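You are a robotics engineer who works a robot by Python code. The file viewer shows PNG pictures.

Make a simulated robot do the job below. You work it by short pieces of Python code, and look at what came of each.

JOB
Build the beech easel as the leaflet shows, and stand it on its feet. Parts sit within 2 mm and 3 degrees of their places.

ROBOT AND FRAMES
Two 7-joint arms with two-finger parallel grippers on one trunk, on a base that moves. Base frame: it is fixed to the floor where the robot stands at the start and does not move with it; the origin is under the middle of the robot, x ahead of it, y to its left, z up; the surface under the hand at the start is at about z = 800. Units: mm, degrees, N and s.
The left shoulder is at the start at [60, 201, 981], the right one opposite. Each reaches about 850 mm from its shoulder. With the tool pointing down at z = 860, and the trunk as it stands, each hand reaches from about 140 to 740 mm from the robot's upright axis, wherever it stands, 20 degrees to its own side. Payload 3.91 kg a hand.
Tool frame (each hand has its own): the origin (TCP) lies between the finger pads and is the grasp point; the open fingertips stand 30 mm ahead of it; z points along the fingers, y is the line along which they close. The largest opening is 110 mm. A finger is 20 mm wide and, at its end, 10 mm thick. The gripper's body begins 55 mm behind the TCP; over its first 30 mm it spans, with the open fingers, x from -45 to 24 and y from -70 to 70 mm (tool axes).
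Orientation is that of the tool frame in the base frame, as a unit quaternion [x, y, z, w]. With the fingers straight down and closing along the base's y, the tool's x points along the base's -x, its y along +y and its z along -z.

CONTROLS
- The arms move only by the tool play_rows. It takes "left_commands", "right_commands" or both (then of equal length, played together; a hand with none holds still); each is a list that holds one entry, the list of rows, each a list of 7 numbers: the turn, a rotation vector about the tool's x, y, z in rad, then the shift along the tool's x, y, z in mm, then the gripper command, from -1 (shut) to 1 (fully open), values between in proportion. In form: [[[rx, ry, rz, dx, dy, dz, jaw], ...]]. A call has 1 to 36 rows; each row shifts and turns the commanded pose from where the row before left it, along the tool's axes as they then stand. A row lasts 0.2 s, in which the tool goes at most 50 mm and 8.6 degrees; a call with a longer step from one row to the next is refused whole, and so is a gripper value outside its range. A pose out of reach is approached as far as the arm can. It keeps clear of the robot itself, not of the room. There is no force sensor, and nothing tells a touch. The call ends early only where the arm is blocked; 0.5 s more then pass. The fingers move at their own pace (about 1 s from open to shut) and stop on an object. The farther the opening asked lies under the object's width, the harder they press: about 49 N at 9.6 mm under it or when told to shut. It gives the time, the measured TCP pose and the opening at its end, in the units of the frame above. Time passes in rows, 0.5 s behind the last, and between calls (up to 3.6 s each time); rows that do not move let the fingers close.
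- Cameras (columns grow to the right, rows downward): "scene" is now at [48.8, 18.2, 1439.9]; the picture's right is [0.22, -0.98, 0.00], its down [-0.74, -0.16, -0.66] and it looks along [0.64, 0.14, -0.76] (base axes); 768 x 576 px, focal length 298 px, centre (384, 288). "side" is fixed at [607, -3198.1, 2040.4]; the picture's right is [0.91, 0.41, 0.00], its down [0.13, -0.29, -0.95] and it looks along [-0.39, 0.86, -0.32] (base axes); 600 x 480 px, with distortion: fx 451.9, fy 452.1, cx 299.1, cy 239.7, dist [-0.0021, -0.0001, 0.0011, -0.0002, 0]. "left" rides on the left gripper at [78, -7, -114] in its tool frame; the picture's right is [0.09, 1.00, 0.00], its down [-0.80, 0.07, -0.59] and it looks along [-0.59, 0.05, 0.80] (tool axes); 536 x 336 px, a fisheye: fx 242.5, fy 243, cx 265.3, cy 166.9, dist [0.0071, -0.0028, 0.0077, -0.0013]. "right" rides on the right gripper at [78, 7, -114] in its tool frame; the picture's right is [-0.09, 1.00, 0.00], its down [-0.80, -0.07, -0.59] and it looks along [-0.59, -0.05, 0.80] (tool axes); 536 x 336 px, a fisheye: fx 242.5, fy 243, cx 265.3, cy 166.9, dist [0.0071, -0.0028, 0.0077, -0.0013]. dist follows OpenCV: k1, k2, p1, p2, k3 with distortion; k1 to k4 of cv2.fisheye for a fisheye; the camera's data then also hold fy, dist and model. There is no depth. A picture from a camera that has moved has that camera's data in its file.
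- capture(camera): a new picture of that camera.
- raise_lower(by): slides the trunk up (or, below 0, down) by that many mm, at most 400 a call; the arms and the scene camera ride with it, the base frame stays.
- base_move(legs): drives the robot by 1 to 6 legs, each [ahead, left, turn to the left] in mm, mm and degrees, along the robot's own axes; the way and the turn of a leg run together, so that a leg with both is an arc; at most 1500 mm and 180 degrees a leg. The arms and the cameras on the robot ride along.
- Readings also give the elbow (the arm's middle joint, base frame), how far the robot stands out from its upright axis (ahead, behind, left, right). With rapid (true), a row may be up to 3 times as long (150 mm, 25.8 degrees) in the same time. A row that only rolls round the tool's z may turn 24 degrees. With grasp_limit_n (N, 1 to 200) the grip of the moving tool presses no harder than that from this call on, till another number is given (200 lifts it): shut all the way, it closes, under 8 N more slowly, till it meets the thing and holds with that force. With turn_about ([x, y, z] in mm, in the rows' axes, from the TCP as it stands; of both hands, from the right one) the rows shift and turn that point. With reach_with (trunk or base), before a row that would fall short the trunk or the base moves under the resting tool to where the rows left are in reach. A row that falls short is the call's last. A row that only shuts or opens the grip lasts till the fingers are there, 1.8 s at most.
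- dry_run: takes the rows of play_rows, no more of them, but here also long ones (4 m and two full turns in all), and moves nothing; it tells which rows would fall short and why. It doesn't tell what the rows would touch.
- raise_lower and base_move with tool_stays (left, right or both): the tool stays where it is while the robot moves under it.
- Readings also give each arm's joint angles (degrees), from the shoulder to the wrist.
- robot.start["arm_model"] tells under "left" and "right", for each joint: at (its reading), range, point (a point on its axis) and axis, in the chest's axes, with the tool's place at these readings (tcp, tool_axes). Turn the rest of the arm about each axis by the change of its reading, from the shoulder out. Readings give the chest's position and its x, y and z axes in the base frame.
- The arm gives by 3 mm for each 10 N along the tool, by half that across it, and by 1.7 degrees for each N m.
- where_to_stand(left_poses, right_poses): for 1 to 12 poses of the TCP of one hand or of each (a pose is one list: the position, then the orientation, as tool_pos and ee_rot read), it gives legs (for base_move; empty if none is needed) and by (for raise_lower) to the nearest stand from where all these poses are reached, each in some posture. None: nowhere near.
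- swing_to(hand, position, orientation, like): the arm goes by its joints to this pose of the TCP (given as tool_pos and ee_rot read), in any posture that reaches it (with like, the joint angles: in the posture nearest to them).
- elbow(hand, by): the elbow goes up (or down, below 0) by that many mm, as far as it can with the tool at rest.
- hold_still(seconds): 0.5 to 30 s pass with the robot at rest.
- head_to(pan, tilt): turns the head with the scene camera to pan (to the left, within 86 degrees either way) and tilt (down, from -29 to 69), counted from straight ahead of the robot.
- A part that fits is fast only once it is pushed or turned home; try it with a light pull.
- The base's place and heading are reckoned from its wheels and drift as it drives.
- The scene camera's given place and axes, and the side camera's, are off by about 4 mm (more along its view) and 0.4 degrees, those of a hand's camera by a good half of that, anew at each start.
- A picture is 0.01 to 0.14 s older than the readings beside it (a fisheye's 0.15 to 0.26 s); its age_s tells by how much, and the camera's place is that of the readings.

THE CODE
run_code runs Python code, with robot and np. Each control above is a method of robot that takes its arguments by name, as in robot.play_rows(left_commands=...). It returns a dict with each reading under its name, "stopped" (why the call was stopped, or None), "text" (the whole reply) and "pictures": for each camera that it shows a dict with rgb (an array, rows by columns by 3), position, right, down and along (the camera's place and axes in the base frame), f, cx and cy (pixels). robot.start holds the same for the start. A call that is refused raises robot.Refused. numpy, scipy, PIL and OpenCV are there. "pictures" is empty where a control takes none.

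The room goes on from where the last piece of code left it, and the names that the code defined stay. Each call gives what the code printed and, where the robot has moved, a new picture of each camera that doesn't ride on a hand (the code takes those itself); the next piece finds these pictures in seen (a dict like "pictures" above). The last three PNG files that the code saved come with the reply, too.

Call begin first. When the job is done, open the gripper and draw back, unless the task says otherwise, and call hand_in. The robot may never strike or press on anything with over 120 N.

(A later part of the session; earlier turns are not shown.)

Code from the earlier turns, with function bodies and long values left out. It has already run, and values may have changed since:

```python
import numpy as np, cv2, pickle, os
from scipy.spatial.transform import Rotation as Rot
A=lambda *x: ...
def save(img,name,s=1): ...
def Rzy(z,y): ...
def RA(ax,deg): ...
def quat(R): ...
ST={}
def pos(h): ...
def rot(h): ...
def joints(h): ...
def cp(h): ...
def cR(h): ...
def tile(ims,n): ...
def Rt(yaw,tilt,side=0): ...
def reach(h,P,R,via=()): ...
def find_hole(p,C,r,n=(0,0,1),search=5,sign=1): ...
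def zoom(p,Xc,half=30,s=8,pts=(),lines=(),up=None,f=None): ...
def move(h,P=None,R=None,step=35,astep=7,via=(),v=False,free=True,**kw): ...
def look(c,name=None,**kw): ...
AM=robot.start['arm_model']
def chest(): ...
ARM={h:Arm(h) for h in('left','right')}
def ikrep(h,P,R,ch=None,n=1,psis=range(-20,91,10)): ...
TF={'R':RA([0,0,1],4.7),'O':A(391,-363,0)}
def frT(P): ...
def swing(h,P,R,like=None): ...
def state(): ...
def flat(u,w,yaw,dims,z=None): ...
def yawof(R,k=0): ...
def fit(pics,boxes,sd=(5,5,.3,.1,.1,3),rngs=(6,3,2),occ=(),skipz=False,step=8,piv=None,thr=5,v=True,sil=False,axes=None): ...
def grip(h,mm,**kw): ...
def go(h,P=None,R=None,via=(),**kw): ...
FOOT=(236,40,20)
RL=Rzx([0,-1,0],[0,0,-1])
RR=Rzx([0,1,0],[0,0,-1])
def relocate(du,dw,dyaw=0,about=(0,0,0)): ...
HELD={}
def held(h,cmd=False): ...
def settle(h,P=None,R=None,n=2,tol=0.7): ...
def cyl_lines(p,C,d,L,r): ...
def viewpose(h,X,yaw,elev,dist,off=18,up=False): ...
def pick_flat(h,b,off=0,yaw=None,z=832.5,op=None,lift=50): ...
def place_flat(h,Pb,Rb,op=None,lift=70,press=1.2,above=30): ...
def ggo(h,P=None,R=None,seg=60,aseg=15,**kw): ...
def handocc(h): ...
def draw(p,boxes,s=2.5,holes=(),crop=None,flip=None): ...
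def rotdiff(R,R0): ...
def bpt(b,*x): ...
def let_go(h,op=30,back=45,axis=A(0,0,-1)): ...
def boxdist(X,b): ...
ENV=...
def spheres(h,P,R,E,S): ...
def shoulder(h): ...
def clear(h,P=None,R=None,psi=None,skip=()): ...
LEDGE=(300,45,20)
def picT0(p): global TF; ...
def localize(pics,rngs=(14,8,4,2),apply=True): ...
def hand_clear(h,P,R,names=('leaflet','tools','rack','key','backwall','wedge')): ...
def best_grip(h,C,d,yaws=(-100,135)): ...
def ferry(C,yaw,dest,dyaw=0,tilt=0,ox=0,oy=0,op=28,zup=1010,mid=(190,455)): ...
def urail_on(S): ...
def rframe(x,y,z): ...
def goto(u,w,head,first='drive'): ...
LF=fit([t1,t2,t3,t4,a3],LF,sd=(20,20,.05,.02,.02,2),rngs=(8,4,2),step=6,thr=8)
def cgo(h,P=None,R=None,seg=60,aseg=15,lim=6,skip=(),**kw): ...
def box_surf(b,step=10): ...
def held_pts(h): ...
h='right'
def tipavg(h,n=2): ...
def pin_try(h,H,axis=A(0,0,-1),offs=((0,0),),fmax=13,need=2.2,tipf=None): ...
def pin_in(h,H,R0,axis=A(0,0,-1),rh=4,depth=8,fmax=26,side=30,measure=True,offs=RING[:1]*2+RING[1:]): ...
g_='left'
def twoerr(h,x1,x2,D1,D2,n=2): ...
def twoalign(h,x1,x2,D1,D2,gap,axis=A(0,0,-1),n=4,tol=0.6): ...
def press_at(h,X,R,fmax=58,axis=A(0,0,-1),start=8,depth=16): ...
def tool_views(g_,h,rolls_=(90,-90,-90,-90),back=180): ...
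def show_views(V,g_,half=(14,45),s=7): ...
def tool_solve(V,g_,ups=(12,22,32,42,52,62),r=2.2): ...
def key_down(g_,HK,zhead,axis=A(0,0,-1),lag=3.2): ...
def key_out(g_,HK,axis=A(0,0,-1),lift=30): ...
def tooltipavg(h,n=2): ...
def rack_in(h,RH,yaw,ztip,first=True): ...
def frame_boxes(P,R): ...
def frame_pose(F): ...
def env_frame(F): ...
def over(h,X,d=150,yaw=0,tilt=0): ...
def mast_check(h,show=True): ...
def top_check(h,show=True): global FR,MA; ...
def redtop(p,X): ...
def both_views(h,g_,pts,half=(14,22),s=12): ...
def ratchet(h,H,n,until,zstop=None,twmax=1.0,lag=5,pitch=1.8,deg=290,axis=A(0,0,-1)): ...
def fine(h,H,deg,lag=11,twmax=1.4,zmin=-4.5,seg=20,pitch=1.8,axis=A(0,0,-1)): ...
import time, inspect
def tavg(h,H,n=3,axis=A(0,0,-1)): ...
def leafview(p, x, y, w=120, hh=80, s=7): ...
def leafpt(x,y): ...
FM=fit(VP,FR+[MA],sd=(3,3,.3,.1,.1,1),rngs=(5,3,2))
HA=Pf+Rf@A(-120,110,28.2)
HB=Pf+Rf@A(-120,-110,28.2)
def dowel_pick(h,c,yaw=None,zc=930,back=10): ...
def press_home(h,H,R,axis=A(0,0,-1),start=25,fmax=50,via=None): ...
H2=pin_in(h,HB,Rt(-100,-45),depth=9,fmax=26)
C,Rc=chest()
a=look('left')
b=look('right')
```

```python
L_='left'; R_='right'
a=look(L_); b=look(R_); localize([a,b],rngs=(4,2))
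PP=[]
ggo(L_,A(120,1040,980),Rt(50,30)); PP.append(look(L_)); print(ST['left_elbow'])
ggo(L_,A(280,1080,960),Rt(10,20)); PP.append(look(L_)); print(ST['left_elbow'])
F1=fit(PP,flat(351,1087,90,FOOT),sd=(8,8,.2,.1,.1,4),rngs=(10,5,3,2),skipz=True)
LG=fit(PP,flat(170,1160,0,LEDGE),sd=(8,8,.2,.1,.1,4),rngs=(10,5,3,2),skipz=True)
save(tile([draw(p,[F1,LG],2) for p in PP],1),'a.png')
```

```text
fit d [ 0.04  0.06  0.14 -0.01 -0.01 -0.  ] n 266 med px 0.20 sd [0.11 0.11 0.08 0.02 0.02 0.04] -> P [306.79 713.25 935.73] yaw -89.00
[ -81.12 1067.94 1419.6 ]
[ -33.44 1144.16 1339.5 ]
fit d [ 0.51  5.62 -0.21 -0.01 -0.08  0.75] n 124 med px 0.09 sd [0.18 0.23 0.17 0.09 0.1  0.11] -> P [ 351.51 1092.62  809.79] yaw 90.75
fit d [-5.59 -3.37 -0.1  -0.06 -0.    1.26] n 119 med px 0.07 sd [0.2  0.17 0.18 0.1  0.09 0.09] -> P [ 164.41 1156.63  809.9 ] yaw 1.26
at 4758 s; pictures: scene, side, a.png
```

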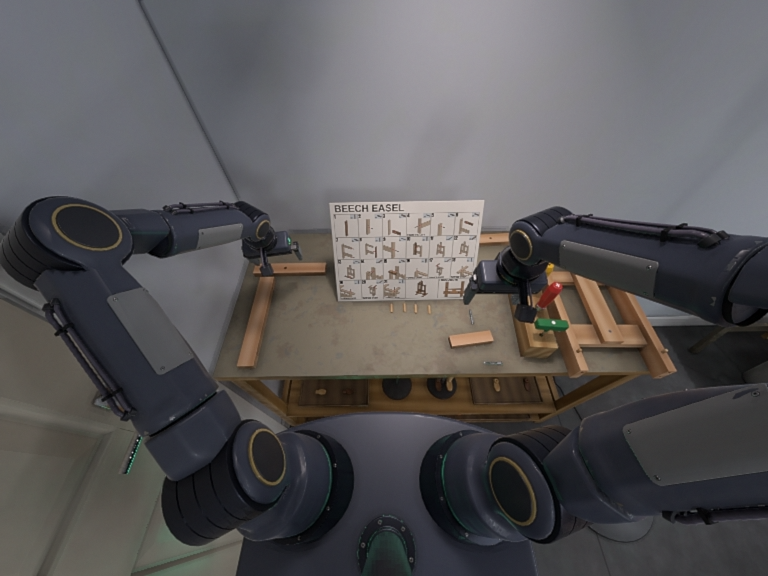

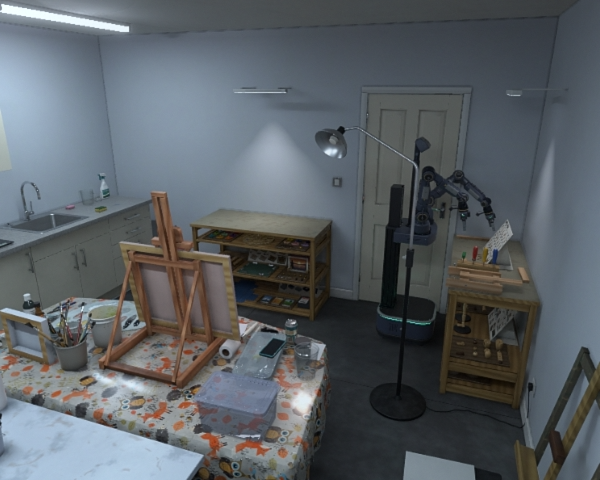

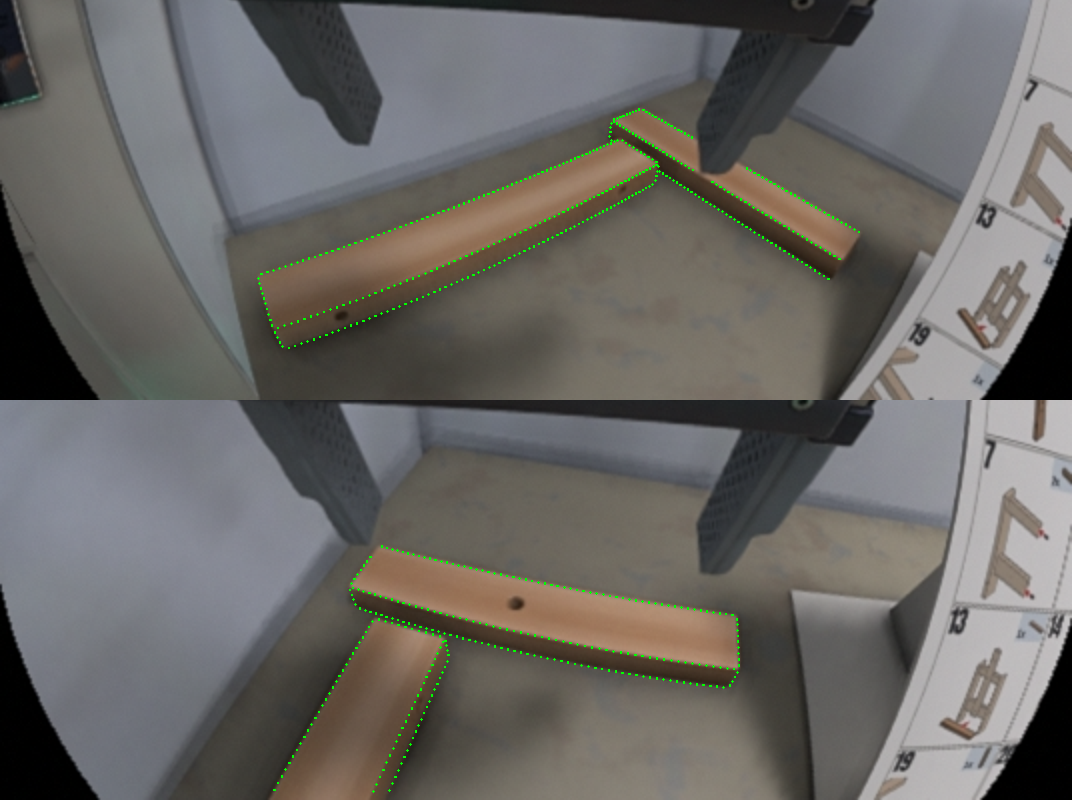

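```python
for x in(-110,110):
    X=bpt(LG,x,-22.5,0); r=find_hole(PP[0],X,4,n=LG[1][:,1],search=5); print('ledge hole',LG[1].T@(r[0]-LG[0]),r[1:])
r=find_hole(PP[1],bpt(F1,15,0,10),5,search=5); print('foot bore',F1[1].T@(r[0]-F1[0]),r[1:])
ggo(L_,A(320,1085,920),Rt(90,0)); print(ST['left_elbow'],joints(L_))
pick_flat(L_,F1,yaw=90,op=66,lift=60); print(ST['left_opening'],ST['left_elbow'])
a=look(L_); save(draw(a,[held(L_),LG],2),'a.png')
```

```text
ledge hole [-110.08  -22.5     1.55] (3.82957268036322, np.float32(0.58925486))
ledge hole [108.86 -22.5    3.01] (3.6972369935198017, np.float32(0.36378205))
foot bore [14.56  0.21 10.  ] (4.73146444313063, np.float32(0.67438185))
[  37.56 1104.29 1258.9 ] [ 15.8  63.3  11.8  52.3 -33.7  65.1  94. ]
left opening 66.2 err [ 0.59 -1.5   0.4 ]
left opening 39.4 err [-0.44 -1.3  -1.4 ]
in hand [-0.05 -0.   21.37] y was -0.10
39.4 [  57.18 1087.97 1212.4 ]
at 4773 s; pictures: scene, side, a.png
```

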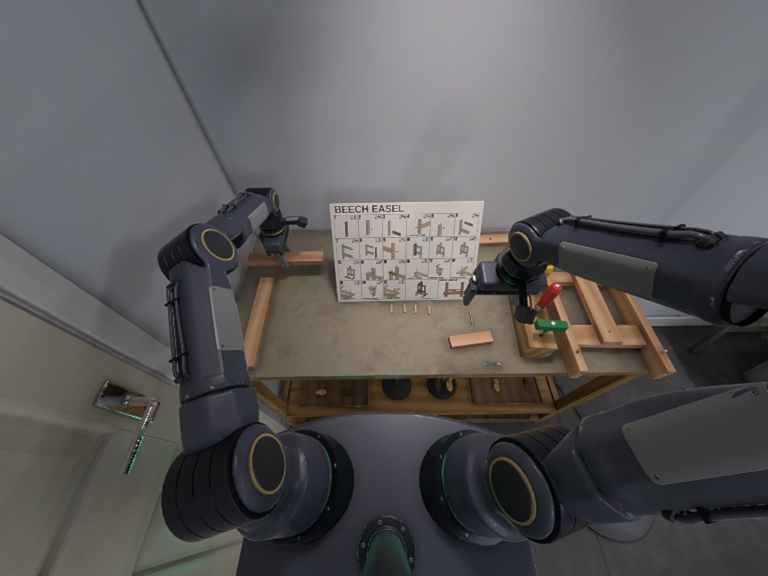

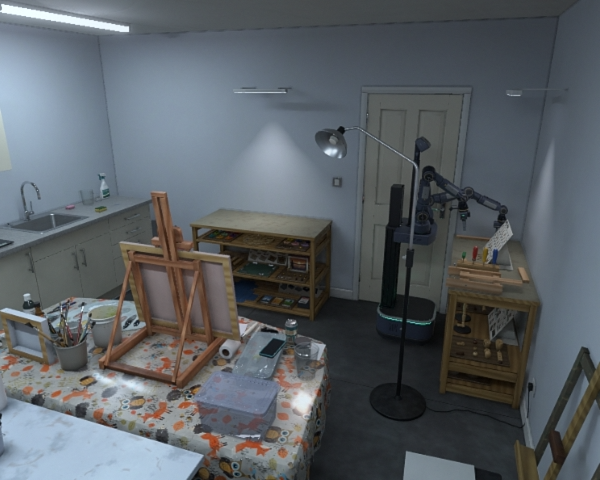

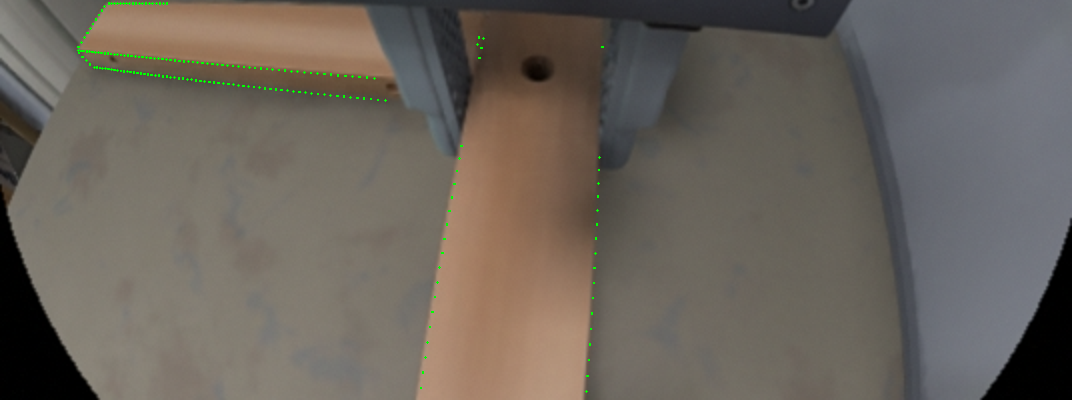

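```python
cgo(L_,A(110,1080,900),Rt(90,0)); print(ST['left_elbow'])
cgo(L_,A(62,790,890),Rt(90,0)); print(ST['left_elbow'])
F1=place_flat(L_,A(62,790,810),RA([0,0,1],90),op=64); HELD[L_]=None
ENV['foot1']=F1
cgo(L_,A(110,1000,930),Rt(40,5)); print(ST['left_elbow'])
a=look(L_); F1=fit([a],F1,sd=(3,3,.2,.1,.1,2),skipz=True); LG=fit([a]+PP,LG,sd=(3,3,.2,.1,.1,2),skipz=True); save(draw(a,[F1,LG],2),'a.png')
print(RR,RL)
```

```text
left cmd [ 254.9  1087.57  895.5 ] err [-3.23  0.93 -1.8 ] [-0.16  0.01  0.01] open 39.4
[ -53.57 1133.95 1367.4 ]
[  -2.54  929.42 1365.9 ]
left cmd [ 62.   789.96 861.37] err [-2.14 -0.84 -3.07] [ 0.19 -0.17 -0.19] open 39.4
placed [ 62.88 790.41 809.65] [0.85 0.34 0.85]
left opening 64.3 err [ 0.39 -0.43  0.33]
[ -53.52 1084.2  1393.9 ]
fit d [0. 0. 0. 0. 0. 0.] n 0 med px nan sd [3.  3.  0.2 0.1 0.1 2. ] -> P [ 62.88 790.41 810.  ] yaw 89.82
fit d [-0.02  0.02 -0.07 -0.05 -0.02 -0.  ] n 146 med px 0.07 sd [0.16 0.16 0.17 0.1  0.08 0.08] -> P [ 164.39 1156.65  809.83] yaw 1.26
[[ 0. -1.  0.]
 [ 0.  0.  1.]
 [-1.  0.  0.]] [[ 0.  1.  0.]
 [ 0.  0. -1.]
 [-1.  0.  0.]]
at 4792 s; pictures: scene, side, a.png
```

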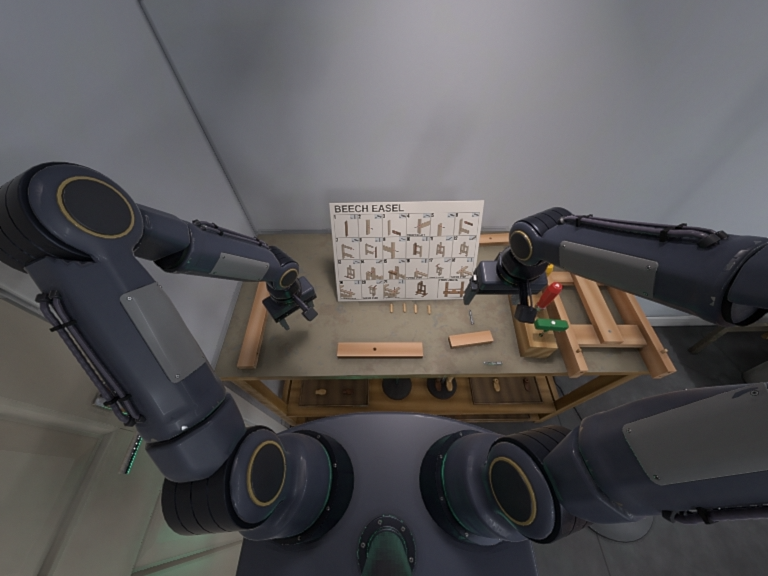

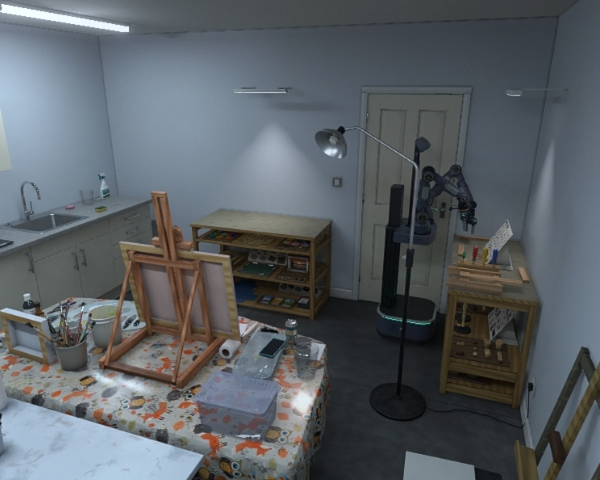

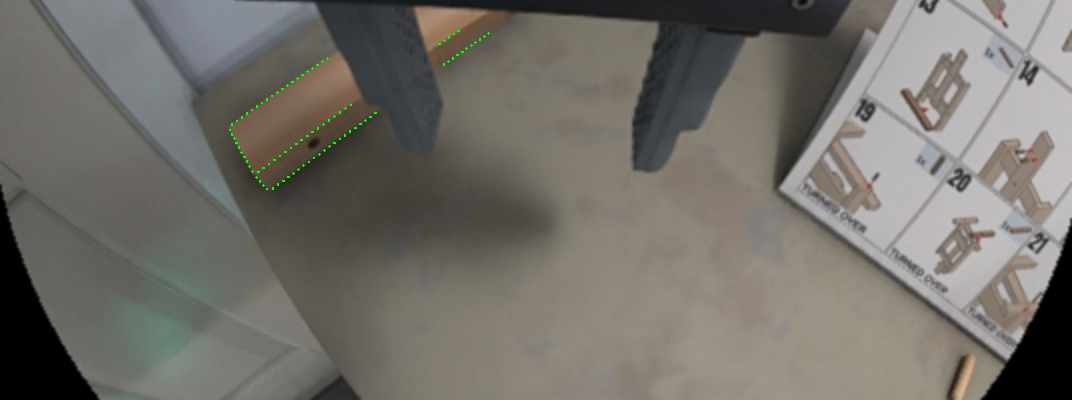

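```python
print(AM['right']['range'])
src=r'''
def arm_spheres(h,P,R,E,ch):
    C,Rc=ch; return spheres(h,P,R,E,C+Rc@ARM[h].S)
def best_ik(h,P,R,ch=None,psis=range(0,71,20),pos6=False):
    L=[t for t in ARM[h].ik(P,R,ch,psis) if abs(t[2][2])<100 and (not pos6 or t[2][5]>0)]
    return L[0] if L else None
def arm_gap(SL,SR,nl=18,nr=18):
    D=np.linalg.norm(SL[:,None,:3]-SR[None,:,:3],axis=2)-SL[:,None,3]-SR[None,:,3]
    return min(D[:nl].min(),D[:,:nr].min())
'''
open('h28.py','w').write(src); exec(compile(src,'h28.py','exec'))
t0=time.time(); C,Rc=chest(); C0=A(C[0],436.,C[2]); ch=(C0,Rc); out=[]
for yaw in(-60,-30,0,30):
  for phi in(70,90,110):
    RLh=RA([0,0,1],yaw)@RA([0,1,0],-phi)@Rt(-90,0)
    for X in[A(140,436,1050),A(200,480,1100),A(140,520,1120),A(140,380,1120),A(220,400,1160)]:
      for off in(-55,55):
        PL=X-RLh[:,2]*22+RLh[:,0]*off; tl=best_ik('left',PL,RLh,ch)
        if tl is None: continue
        for s in(1,-1):
            RRh=Rzy(-RLh[:,1],s*RLh[:,2]); PR=X-RRh[:,2]*20; tr=best_ik('right',PR,RRh,ch,pos6=True)
            if tr is None: continue
            out.append((min(tl[0],tr[0]),yaw,phi,X,off,s,tl,tr))
print(time.time()-t0,len(out))
out.sort(key=lambda t:-t[0])
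for o in out[:14]: print('m%.0f'%o[0],o[1:6],'L',o[6][1],o[6][2].round(),'R',o[7][1],o[7][2].round())
```

```text
[[-129.0, 129.0], [-84.0, 118.0], [-147.0, 147.0], [2.0, 152.0], [-164.0, 164.0], [-115.0, 115.0], [-172.0, 172.0]]
2.496755599975586 236
m42 (-60, 110, array([ 140.,  436., 1050.]), 55, -1) L 60 [ 42.  72.  36. 110. -93. -59. -97.] R 0 [-54.  47. -22.  90. -23.  62.  19.]
m40 (-60, 90, array([ 200.,  480., 1100.]), 55, -1) L 20 [ 12.  43.   0. 105. -82. -65. -67.] R 0 [-45.  51. -23.  66.  -0.  75.  -1.]
m39 (-60, 70, array([ 200.,  480., 1100.]), 55, -1) L 0 [-19.  38. -34. 104. -87. -61. -47.] R 20 [-24.  49.   1.  65.   1.  76.  -4.]
m38 (-60, 110, array([ 200.,  480., 1100.]), 55, -1) L 60 [  44.   66.   43.  101. -100.  -55.  -78.] R 0 [-50.  55. -20.  66. -20.  77.  12.]
m37 (-60, 110, array([ 140.,  380., 1120.]), 55, -1) L 40 [ 17.  57.  22. 115. -69. -72. -98.] R 0 [-57.  37. -30.  91. -22.  68.   9.]
m37 (-60, 70, array([ 140.,  520., 1120.]), 55, -1) L 0 [-23.  29. -44. 115. -92. -66. -49.] R 20 [-31.  44.   3.  74.   1.  72.   4.]
m37 (0, 90, array([ 140.,  380., 1120.]), -55, 1) L 0 [ -69.   59.  -11.  114. -116.   78.   67.] R 0 [-51.  35. -35.  89.  -0.  69. 110.]
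m37 (0, 90, array([ 140.,  380., 1120.]), -55, -1) L 0 [ -69.   59.  -11.  114. -116.   78.   67.] R 0 [-51.  35. -35.  89.  -0.  69. -70.]
m36 (-60, 90, array([ 140.,  520., 1120.]), 55, -1) L 20 [ 20.  33.   2. 116. -88. -68. -68.] R 0 [-53.  48. -22.  72.  -0.  75.   6.]
m35 (-60, 70, array([ 140.,  380., 1120.]), 55, -1) L 0 [-40.  34. -37. 117. -71. -52. -53.] R 20 [-19.  31.  -1.  86.   1.  74. -11.]
m35 (-60, 90, array([ 140.,  436., 1050.]), 55, -1) L 20 [  9.  49.  -1. 117. -72. -68. -86.] R 0 [-49.  43. -26.  90.  -0.  59.  -3.]
m35 (-60, 110, array([ 220.,  400., 1160.]), 55, -1) L 60 [ 32.  63.  45. 100. -84. -49. -84.] R 0 [-48.  46. -25.  67. -20.  80.   2.]
m35 (-60, 110, array([ 140.,  520., 1120.]), 55, -1) L 40 [ 42.  51.  26. 113. -92. -72. -81.] R 0 [-58.  52. -18.  69. -20.  80.  19.]
m34 (-60, 110, array([ 140.,  436., 1050.]), 55, 1) L 60 [ 42.  72.  36. 110. -93. -59. -97.] R 40 [ -18.   50.   32.   90.  -58.   81. -138.]
at 4792 s; pictures: none, as the robot has not moved
```

```python
ggo(L_,A(110,1140,900),Rt(0,0)); print(ST['left_elbow'],clear(L_))
pick_flat(L_,LG,off=-55,yaw=0,op=70,lift=60); print(ST['left_opening'],ST['left_elbow'])
a=look(L_); b=fit([a],held(L_),sd=(2,1,1,1,1.5,1),rngs=(4,2)); save(draw(a,[held(L_)],2),'a.png')
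cgo(L_,A(60,1060,1080),Rt(-20,0)); print(ST['left_elbow']); cgo(L_,A(50,980,1110),Rt(-45,0)); state()
```

```text
left elbow [ -46.18 1075.13 1393.6 ]
[ -50.6  1113.57 1372.3 ] [(45, 'leftwall', 37), (86, 'handle', 38), (196, 'foot1', 42)]
left opening 70.5 err [0.18 1.73 0.8 ]
left opening 44.5 err [0.25 0.47 1.1 ]
in hand [-54.39  -0.    23.62] y was -0.22
44.5 [ -47.06 1123.23 1366.  ]
fit d [ 0.02 -0.09 -1.35 -0.14 -0.13 -0.44] n 20 med px 0.11 sd [2.   0.29 0.94 1.   0.53 0.15] -> P [ 164.84 1159.28  867.19] yaw 0.99
[-198.12 1088.32 1458.4 ]
left [  48.84  980.29 1110.3 ] z [ 0.  0. -1.] x [-0.71  0.7  -0.  ] op 44.5 q [ -9.1   7.5   1.1 115.8 -22.7  62.1 -22.9] el [-209.67 1084.08 1459.1 ]
right [  60.82  553.87 1089.1 ] z [ 0.18  0.   -0.98] x [-0.98  0.   -0.18] op 90.1 q [-12.6   5.7  -5.9 122.  -27.8  47.6  23.1] el [-221.73  465.73 1462.6 ]
robot [-312.86  775.18   -0.32] chest z 1142.8999999999999 t 4812.1
at 4812 s; pictures: scene, side, a.png
```

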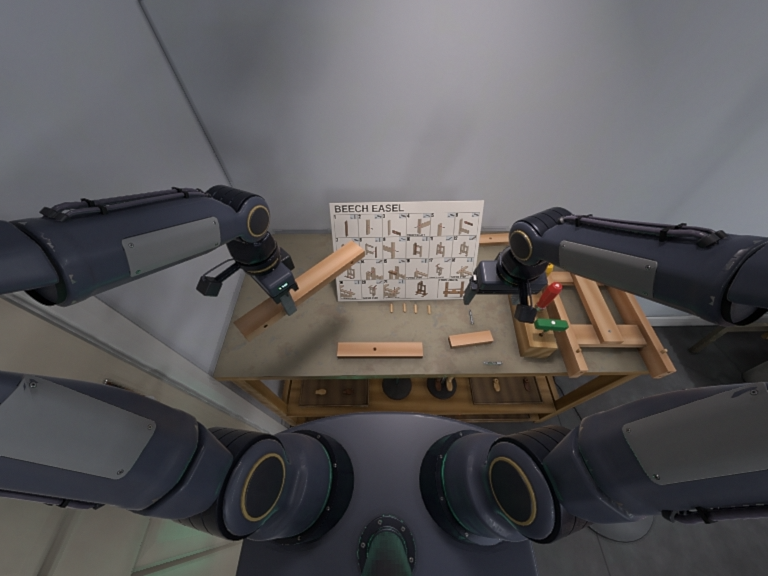

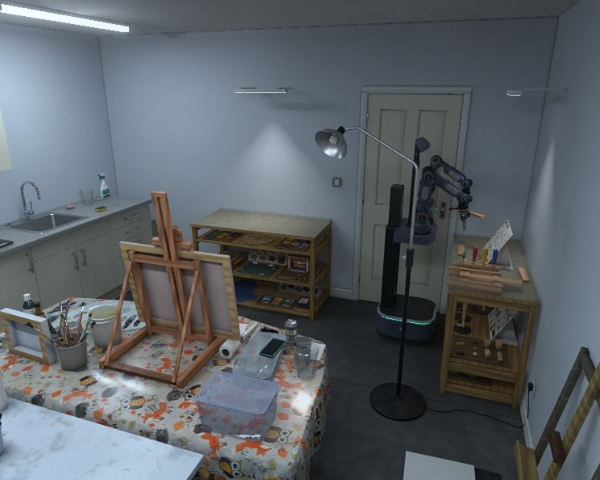

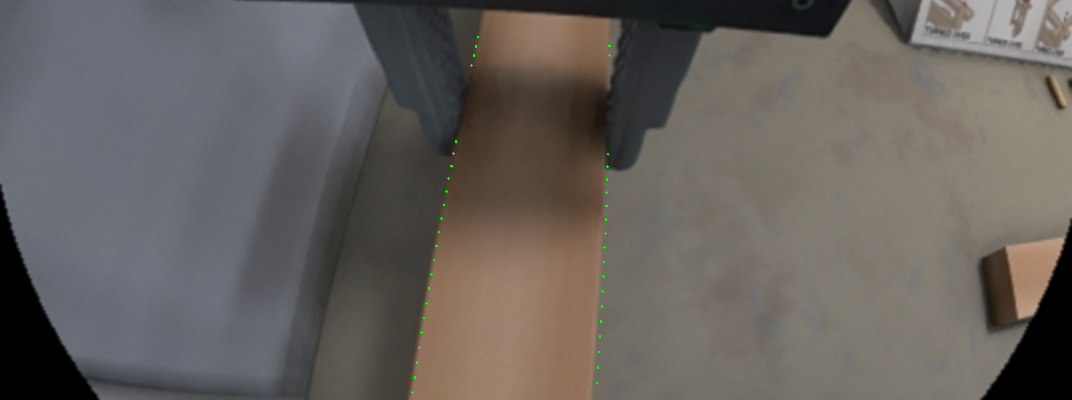

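```python
goto(-316,440,0)
a=look(L_); b=look(R_)
bb=fit([b],FM,sd=(20,20,.05,.02,.02,2),rngs=(14,8,4,2)); d=bb[0][0]-FM[0][0]; dy=rotdiff(bb[0][1],FM[0][1])[2]; print(d,dy)
localize([a],apply=False)
save(tile([draw(b,bb,1.6),draw(a,[LF],1.6)],1),'a.png')
```

```text
base [-314.08  434.      0.18] None [419.0, 287.0, 377.0, 376.0]
fit d [ 0.7  -6.64 -0.05 -0.    0.03 -0.38] n 263 med px 0.29 sd [0.13 0.08 0.06 0.02 0.03 0.04] -> P [158.3  264.41 827.76] yaw -0.48
[ 0.7  -6.64 -0.05] -0.38249771381394426
fit d [ 2.03 -5.96  0.02  0.01 -0.    0.1 ] n 121 med px 0.08 sd [0.17 0.2  0.05 0.02 0.02 0.08] -> P [308.78 707.23 935.61] yaw -88.90
at 4816 s; pictures: scene, side, a.png
```

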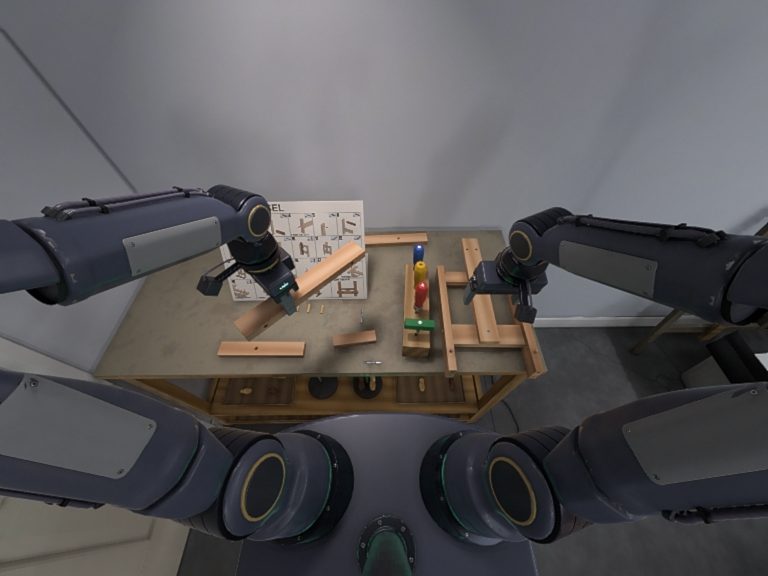

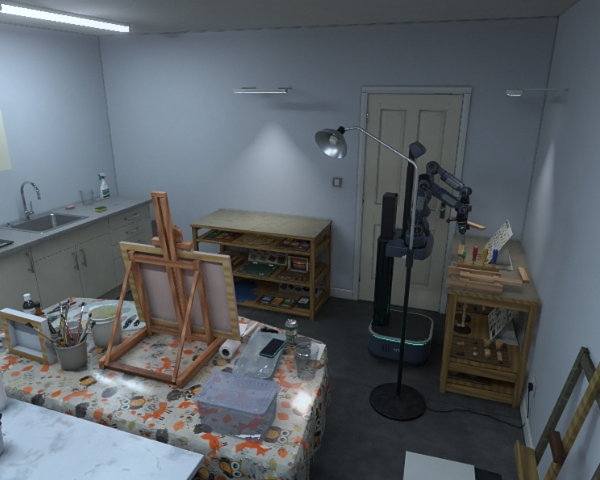

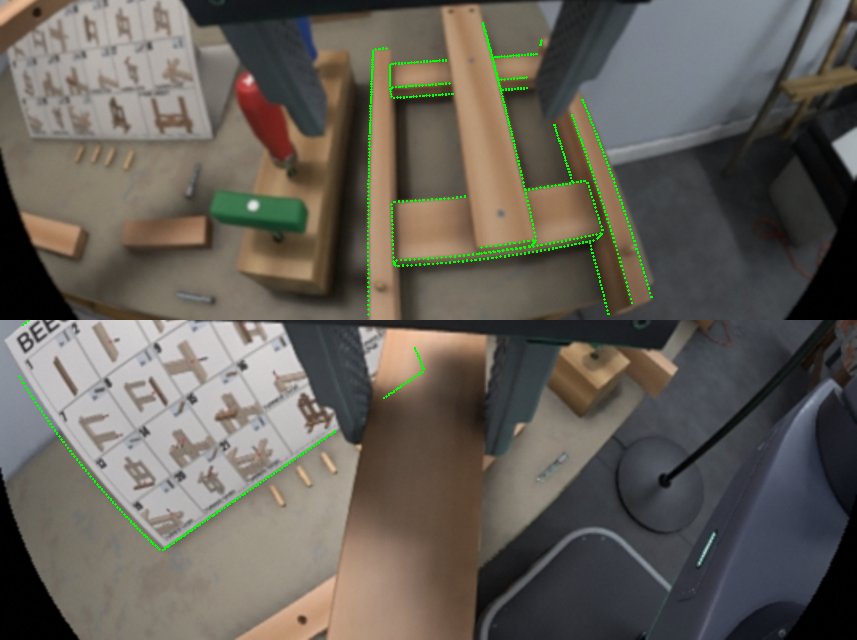

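```python
relocate(1.0,-6.3,-0.15,about=(230,490,0))
h=R_; g_=L_
grip(h,100)
VP=[]
for X in[HA,HB]:
    P,R=over(h,X,200,0,-8); P[2]=max(P[2],950); P[1]=min(P[1],235)
    cgo(h,A(P[0],P[1],1030),R); cgo(h,P,R); settle(h,n=1); VP.append(look(h))
P,R=A(60,161,1000),Rt(0,5); cgo(h,P,R); settle(h,n=1); VP.append(look(h))
FM=fit(VP,FM,sd=(3,3,.3,.1,.1,1),rngs=(5,3,2)); Pf,Rf=frame_pose(FM); env_frame(FM); print(Pf,yawof(Rf))
DA=Pf+Rf@A(-120,110,42.2); DB=Pf+Rf@A(-120,-110,42.2); print(DA,DB)
ims=[zoom(p,X-A(0,0,5),16,10,pts=[X],lines=cyl_lines(p,X-A(0,0,7),A(0,0,1),14,4)) for p,X in[(VP[0],DA),(VP[1],DB),(VP[2],DA),(VP[2],DB)]]
save(tile(ims,4),'a.png')
```

```text
right opening 99.8 err [0.11 0.14 0.04]
fit d [ 1.01 -0.1  -0.25 -0.29 -0.16 -0.16] n 539 med px 0.39 sd [0.08 0.05 0.13 0.04 0.06 0.03] -> P [158.61 270.95 827.56] yaw -0.26
[158.11 160.95 828.03] -0.2596986142465388
[ 38.52 271.67 869.49] [ 37.52  51.68 870.43]
at 4836 s; pictures: scene, side, a.png
```

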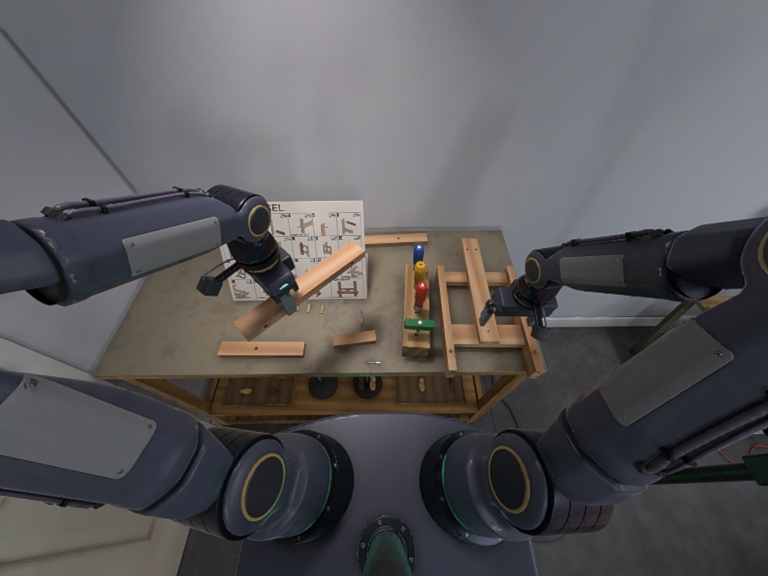

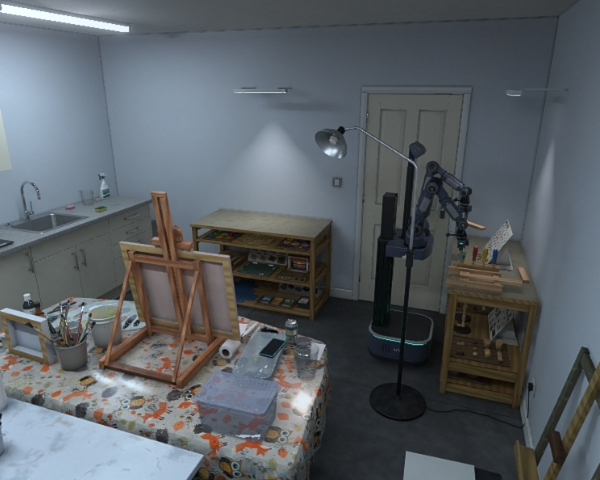

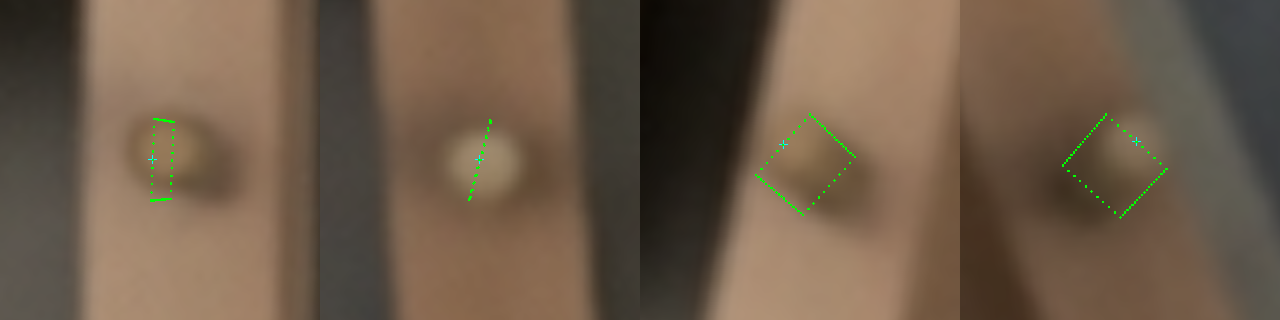

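```python
DA=A(38.7,270.9,870); DB=A(37.5,51.2,870)
src=r'''
def swing_check(h,P,R,like,psi=None,other=None):
    L=ARM[h].ik(P,R,None,range(-40,91,5) if psi is None else [psi]); t=min(L,key=lambda t:np.abs(t[2]-A(like)).sum()); q1=t[2]; q0=joints(h); C,Rc=chest()
    o='left' if h=='right' else 'right'; So=spheres(o,pos(o),rot(o),A(ST[o+'_elbow']),shoulder(o))
    worst=(999,); wl=(999,); wo=999; wlo=999; wself=999; pts=[]
    for s in np.linspace(0,1,25):
        E,W,T,Rr=ARM[h].fk(q0+(q1-q0)*s); Tw=C+Rc@T; Rw=Rc@Rr; Sp=spheres(h,Tw,Rw,C+Rc@E,shoulder(h)); pts.append(Tw)
        for n,b in ENV.items():
            d=boxdist(Sp[:,:3],b)-Sp[:,3]; worst=min(worst,(round(float(d.min())),n,int(d.argmin()),round(s,2)))
        wo=min(wo,(np.linalg.norm(Sp[:,None,:3]-So[None,:,:3],axis=2)-Sp[:,None,3]-So[None,:,3]).min())
        if HELD.get(h) is not None:
            X=held_pts(h)@Rw.T+Tw
            for n,b in ENV.items(): wl=min(wl,(round(float(boxdist(X,b).min())),n,round(s,2)))
            wlo=min(wlo,(np.linalg.norm(X[:,None]-So[None,:,:3],axis=2)-So[None,:,3]).min())
            wself=min(wself,(np.linalg.norm(X[:,None]-Sp[None,:16,:3],axis=2)-Sp[None,:16,3]).min())
    pts=np.array(pts); print('q',q0.round(),'->',q1.round(),'m%.0f'%t[0],'arm',worst,'other %.0f'%wo,'load',wl,'load-other %.0f self %.0f'%(wlo,wself),'tcp',pts.min(0).round(),pts.max(0).round())
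    return q1
'''
open('h29.py','w').write(src); exec(compile(src,'h29.py','exec'))
cgo(h,A(70,130,1130),Rt(20,0))
RLh=RA([0,0,1],-60)@RA([0,1,0],-90)@Rt(-90,0); XH=A(170,490,1110)
PLh=XH-RLh@HELD[L_][0]; print(PLh,RLh.round(2))
print(ikrep(L_,PLh,RLh,n=4))
q1=swing_check(L_,PLh,RLh,[12,43,0,105,-82,-65,-67])
```

```text
[ 205.29  537.65 1110.  ] [[ 0.87  0.    0.5 ]
 [ 0.5  -0.   -0.87]
 [-0.    1.   -0.  ]]
l m41 psi10 [  1  40 -15 111 -78 -74 -67] el[ -40  732 1387] | l m41 psi10 [  1  40 -15 111 102  74 113] el[ -40  732 1387] | l m41 psi20 [ 13  39   1 111 -83 -66 -69] el[ -51  776 1375] | l m41 psi20 [ 13  39   1 111  97  66 111] el[ -51  776 1375]
q [ -9.   8.   1. 116. -23.  62. -23.] -> [ 13.  39.   1. 111. -83. -66. -69.] m41 arm (90, 'leaflet', 46, np.float64(0.58)) other 271 load (40, 'leaflet', np.float64(0.75)) load-other 197 self 164 tcp [  45.  538. 1082.] [ 253.  654. 1111.]
at 4838 s; pictures: scene, side
```

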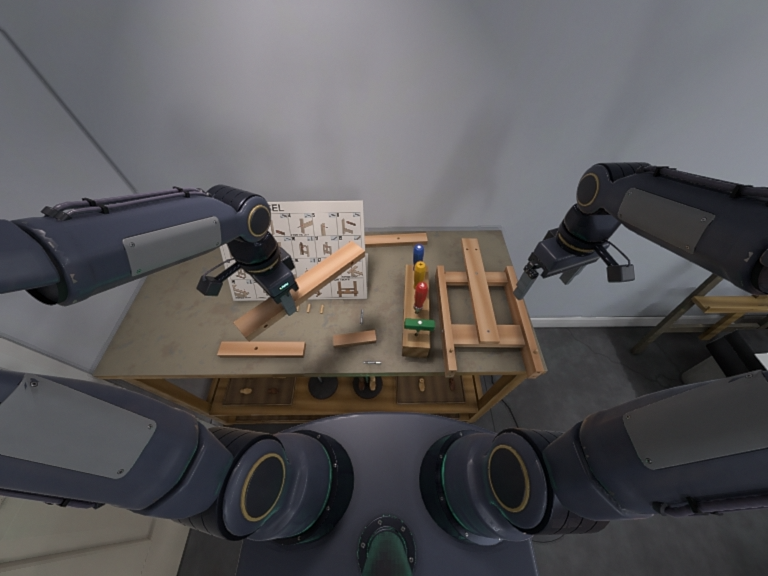

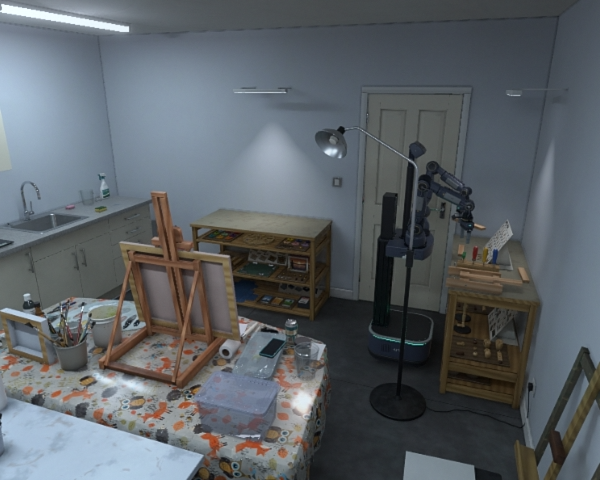

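```python
cgo(L_,cp(L_)+A(0,0,70))
q1=swing_check(L_,PLh+A(-15,0,70),RLh,[12,33,0,105,-82,-65,-67])
swing(L_,PLh+A(-15,0,70),RLh,q1)
go(L_,PLh+A(-15,0,40),RLh); settle(L_,n=1)
B=held(L_)
P,R=viewpose(h,B[0]+A(0,0,-10),115,5,230,off=15); print(P,ikrep(h,P,R,n=2),clear(h,P,R))
```

```text
q [-11.   3.   3. 107. -20.  76. -24.] -> [ 10.  27.   0. 114. -84. -63. -59.] m38 arm (124, 'leaflet', 42, np.float64(0.67)) other 271 load (81, 'leaflet', np.float64(0.71)) load-other 187 self 155 tcp [  47.  538. 1154.] [ 258.  665. 1180.]
Traceback (most recent call last):
  File "code255", line 3, in <module>
    swing(L_,PLh+A(-15,0,70),RLh,q1)
    ~~~~~^^^^^^^^^^^^^^^^^^^^^^^^^^^
Refused: it found no way there; nothing moved
at 4840 s; pictures: scene, side
```

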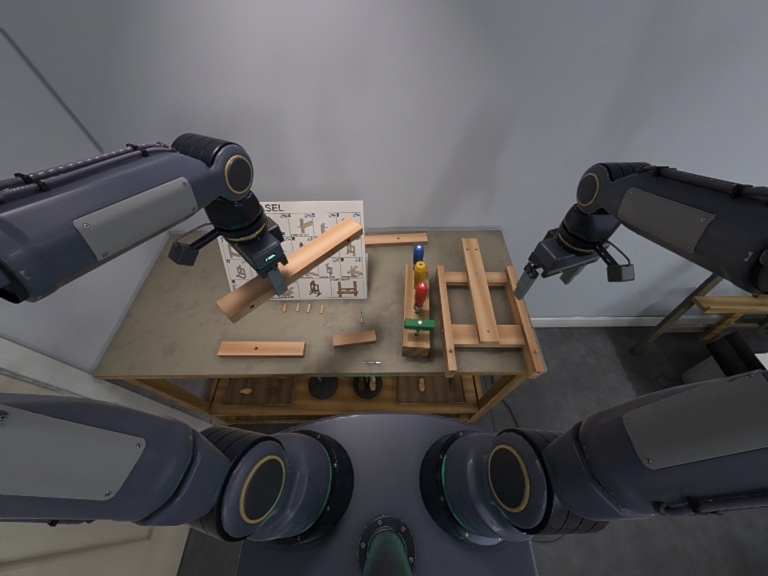

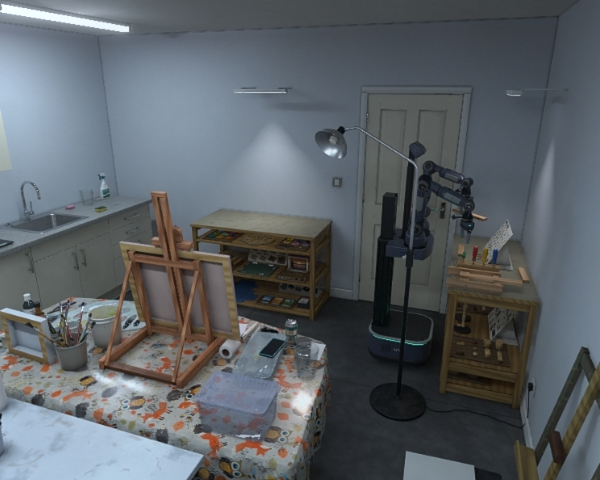

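```python
src=r'''
def jway(h,P,R,q1,n=12):
    q0=joints(h); C,Rc=chest(); W=[]
    def fk(q):
        E,Wr,T,Rr=ARM[h].fk(q); return C+Rc@T,Rc@Rr
    Pa,Ra=fk(q0); Pb,Rb=fk(A(q1)); e0=cp(h)-Pa; e1=A(P)-Pb; r0=Rot.from_matrix(cR(h)@Ra.T).as_rotvec(); r1=Rot.from_matrix(R@Rb.T).as_rotvec()
    for s in np.linspace(0,1,n+1)[1:]:
        T,Rr=fk(q0+(A(q1)-q0)*s); W.append((T+e0*(1-s)+e1*s,Rot.from_rotvec(r0*(1-s)+r1*s).as_matrix()@Rr))
    return W
'''
open('h30.py','w').write(src); exec(compile(src,'h30.py','exec'))
W=jway(L_,PLh+A(-15,0,70),RLh,q1,10)
print(reach(L_,*W[-1],via=W[:-1]))
print(reach(L_,*W[-1]))
print(robot.where_to_stand(left_poses=[[float(x) for x in frT(W[-1][0])]+quat(TF['R']@RLh)]))
```

```text
(True, 'every row is in reach')
(True, 'every row is in reach')
{'stopped': None, 'text': 'legs: []\nby: 0.0', 'legs': [], 'by': 0.0, 'pictures': {}}
at 4840 s; pictures: scene, side
```

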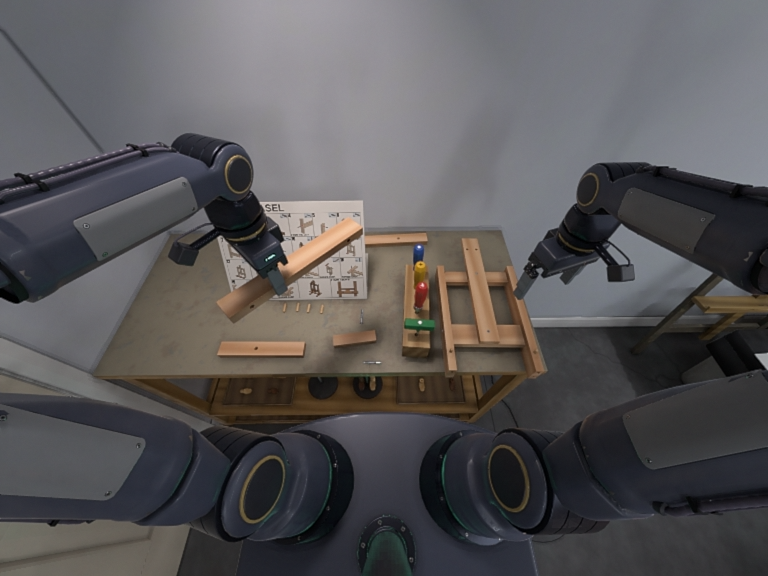

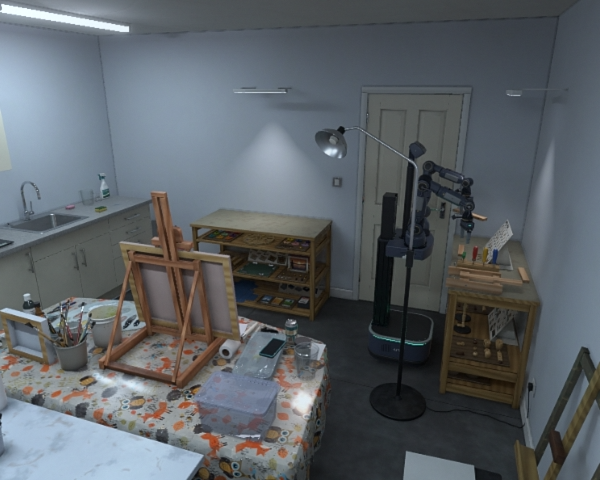

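```python
for P,R in W:
    move(L_,P,R,astep=6); print(joints(L_).round(),ST['left_elbow'].round())
go(L_,PLh+A(-15,0,40),RLh); settle(L_,n=1)
B=held(L_); print(B[0])
for yaw,el,off in[(115,5,15),(120,-15,15),(100,15,10)]:
    P,R=viewpose(h,B[0]+A(0,0,-10),yaw,el,230,off=off); print(P,ikrep(h,P,R,n=2),clear(h,P,R))
```

```text
[-10.   5.   2. 108. -27.  62. -28.] [-227.  749. 1462.]
[ -8.   8.   1. 109. -33.  48. -32.] [-211.  748. 1458.]
[ -7.  10.   0. 110. -39.  34. -35.] [-200.  748. 1457.]
[ -5.  12.  -0. 110. -45.  20. -39.] [-182.  748. 1457.]
[ -4.  15.  -2. 111. -50.   6. -43.] [-170.  747. 1452.]
[  4.  17.   5. 112. -54.  -7. -50.] [-161.  759. 1443.]
[  9.  20.   8. 112. -63. -19. -52.] [-146.  767. 1434.]
[ 13.  22.  10. 113. -72. -32. -54.] [-135.  774. 1427.]
[ 16.  24.  11. 114. -79. -45. -57.] [-123.  779. 1420.]
[ 18.  27.  12. 114. -86. -58. -60.] [-113.  789. 1411.]
[ 154.17  491.39 1150.45]
[ 201.19  407.41 1193.4 ] r m31 psi70 [ 23  60  59  64   3  84 -88] el[  15   72 1264] | r m31 psi80 [ 25  64  69  64  -5  84 -83] el[  21   65 1236] [(151, 'tools', 38), (181, 'leaflet', 42), (220, 'backwall', 15)]
[ 214.49  401.16 1157.38] r m23 psi90 [ 27  79  73  57   1  92 -89] el[  43   75 1151] | r m23 psi80 [ 25  75  64  57   9  92 -94] el[  42   78 1177] [(67, 'tools', 38), (156, 'leaflet', 40), (181, 'rack', 38)]
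[ 176.24  407.29 1221.15] r m50 psi70 [ 33  50  68  82  -1  65 -76] el[ -36   31 1300] | r m49 psi60 [ 29  44  58  82  10  66 -83] el[ -47   47 1331] [(195, 'tools', 38), (212, 'leaflet', 42), (265, 'key', 38)]
at 4852 s; pictures: scene, side
```

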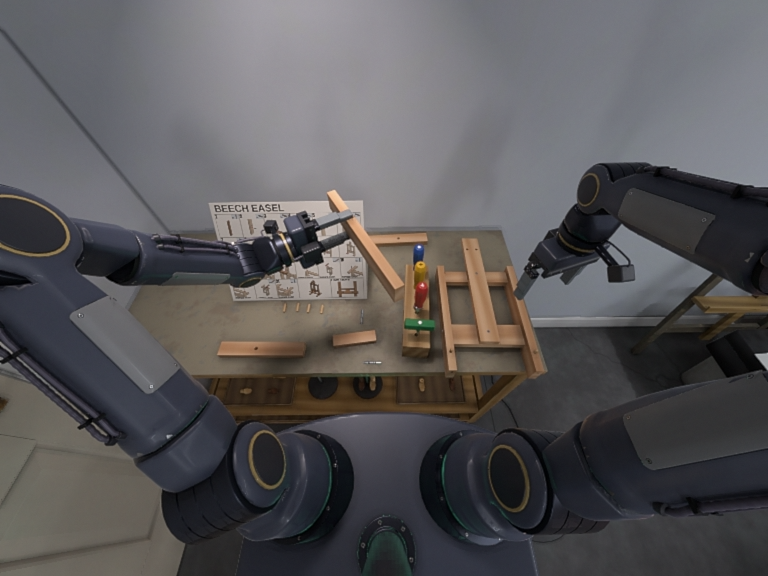

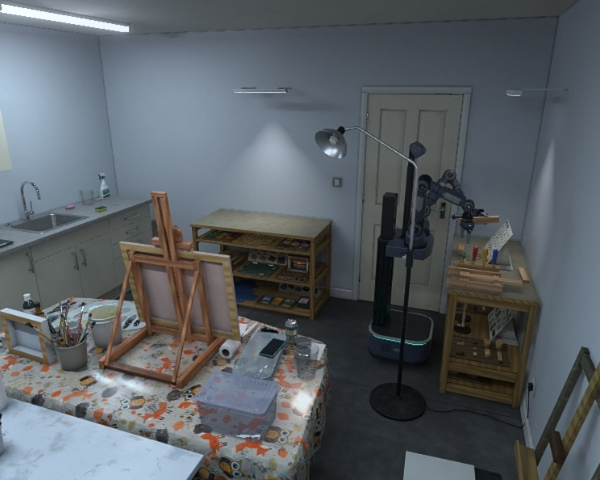

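```python
P,R=viewpose(h,B[0],112,25,250,off=12); print(P,ikrep(h,P,R))
cgo(h,A(130,260,1200),Rt(70,20)); cgo(h,P,R); settle(h,n=1); a=look(h)
B1=fit([a],held(L_),sd=(3,3,3,1,1,1.5),rngs=(6,3,2),occ=handocc(L_)); save(draw(a,[B1],2.2),'a.png'); state()
```

```text
[ 194.36  410.96 1248.64] r m28 psi60 [ 14  47  52  61   0  87 -80] el[ -13  104 1339]
fit d [-0.36  0.72 -0.3   1.97  0.86  0.18] n 119 med px 0.12 sd [0.57 0.3  0.15 0.25 0.21 0.33] -> P [ 154.02  492.3  1150.03] yaw -150.15
left [ 189.42  538.32 1151.1 ] z [ 0.5  -0.87  0.  ] x [ 0.87  0.5  -0.  ] op 44.5 q [ 19.8  31.3  10.8 114.8 -86.1 -59.9 -64.7] el [ -92.95  796.26 1393.  ]
right [ 194.69  411.3  1248.8 ] z [-0.3   0.75 -0.6 ] x [ 0.22 -0.55 -0.8 ] op 99.8 q [ -0.3  39.3  19.7  62.1  21.5  89.5 -93.5] el [ -39.95  151.39 1391.3 ]
robot [-314.95  438.87    0.33] chest z 1143.0999999999995 t 4861.9
at 4862 s; pictures: scene, side, a.png
```

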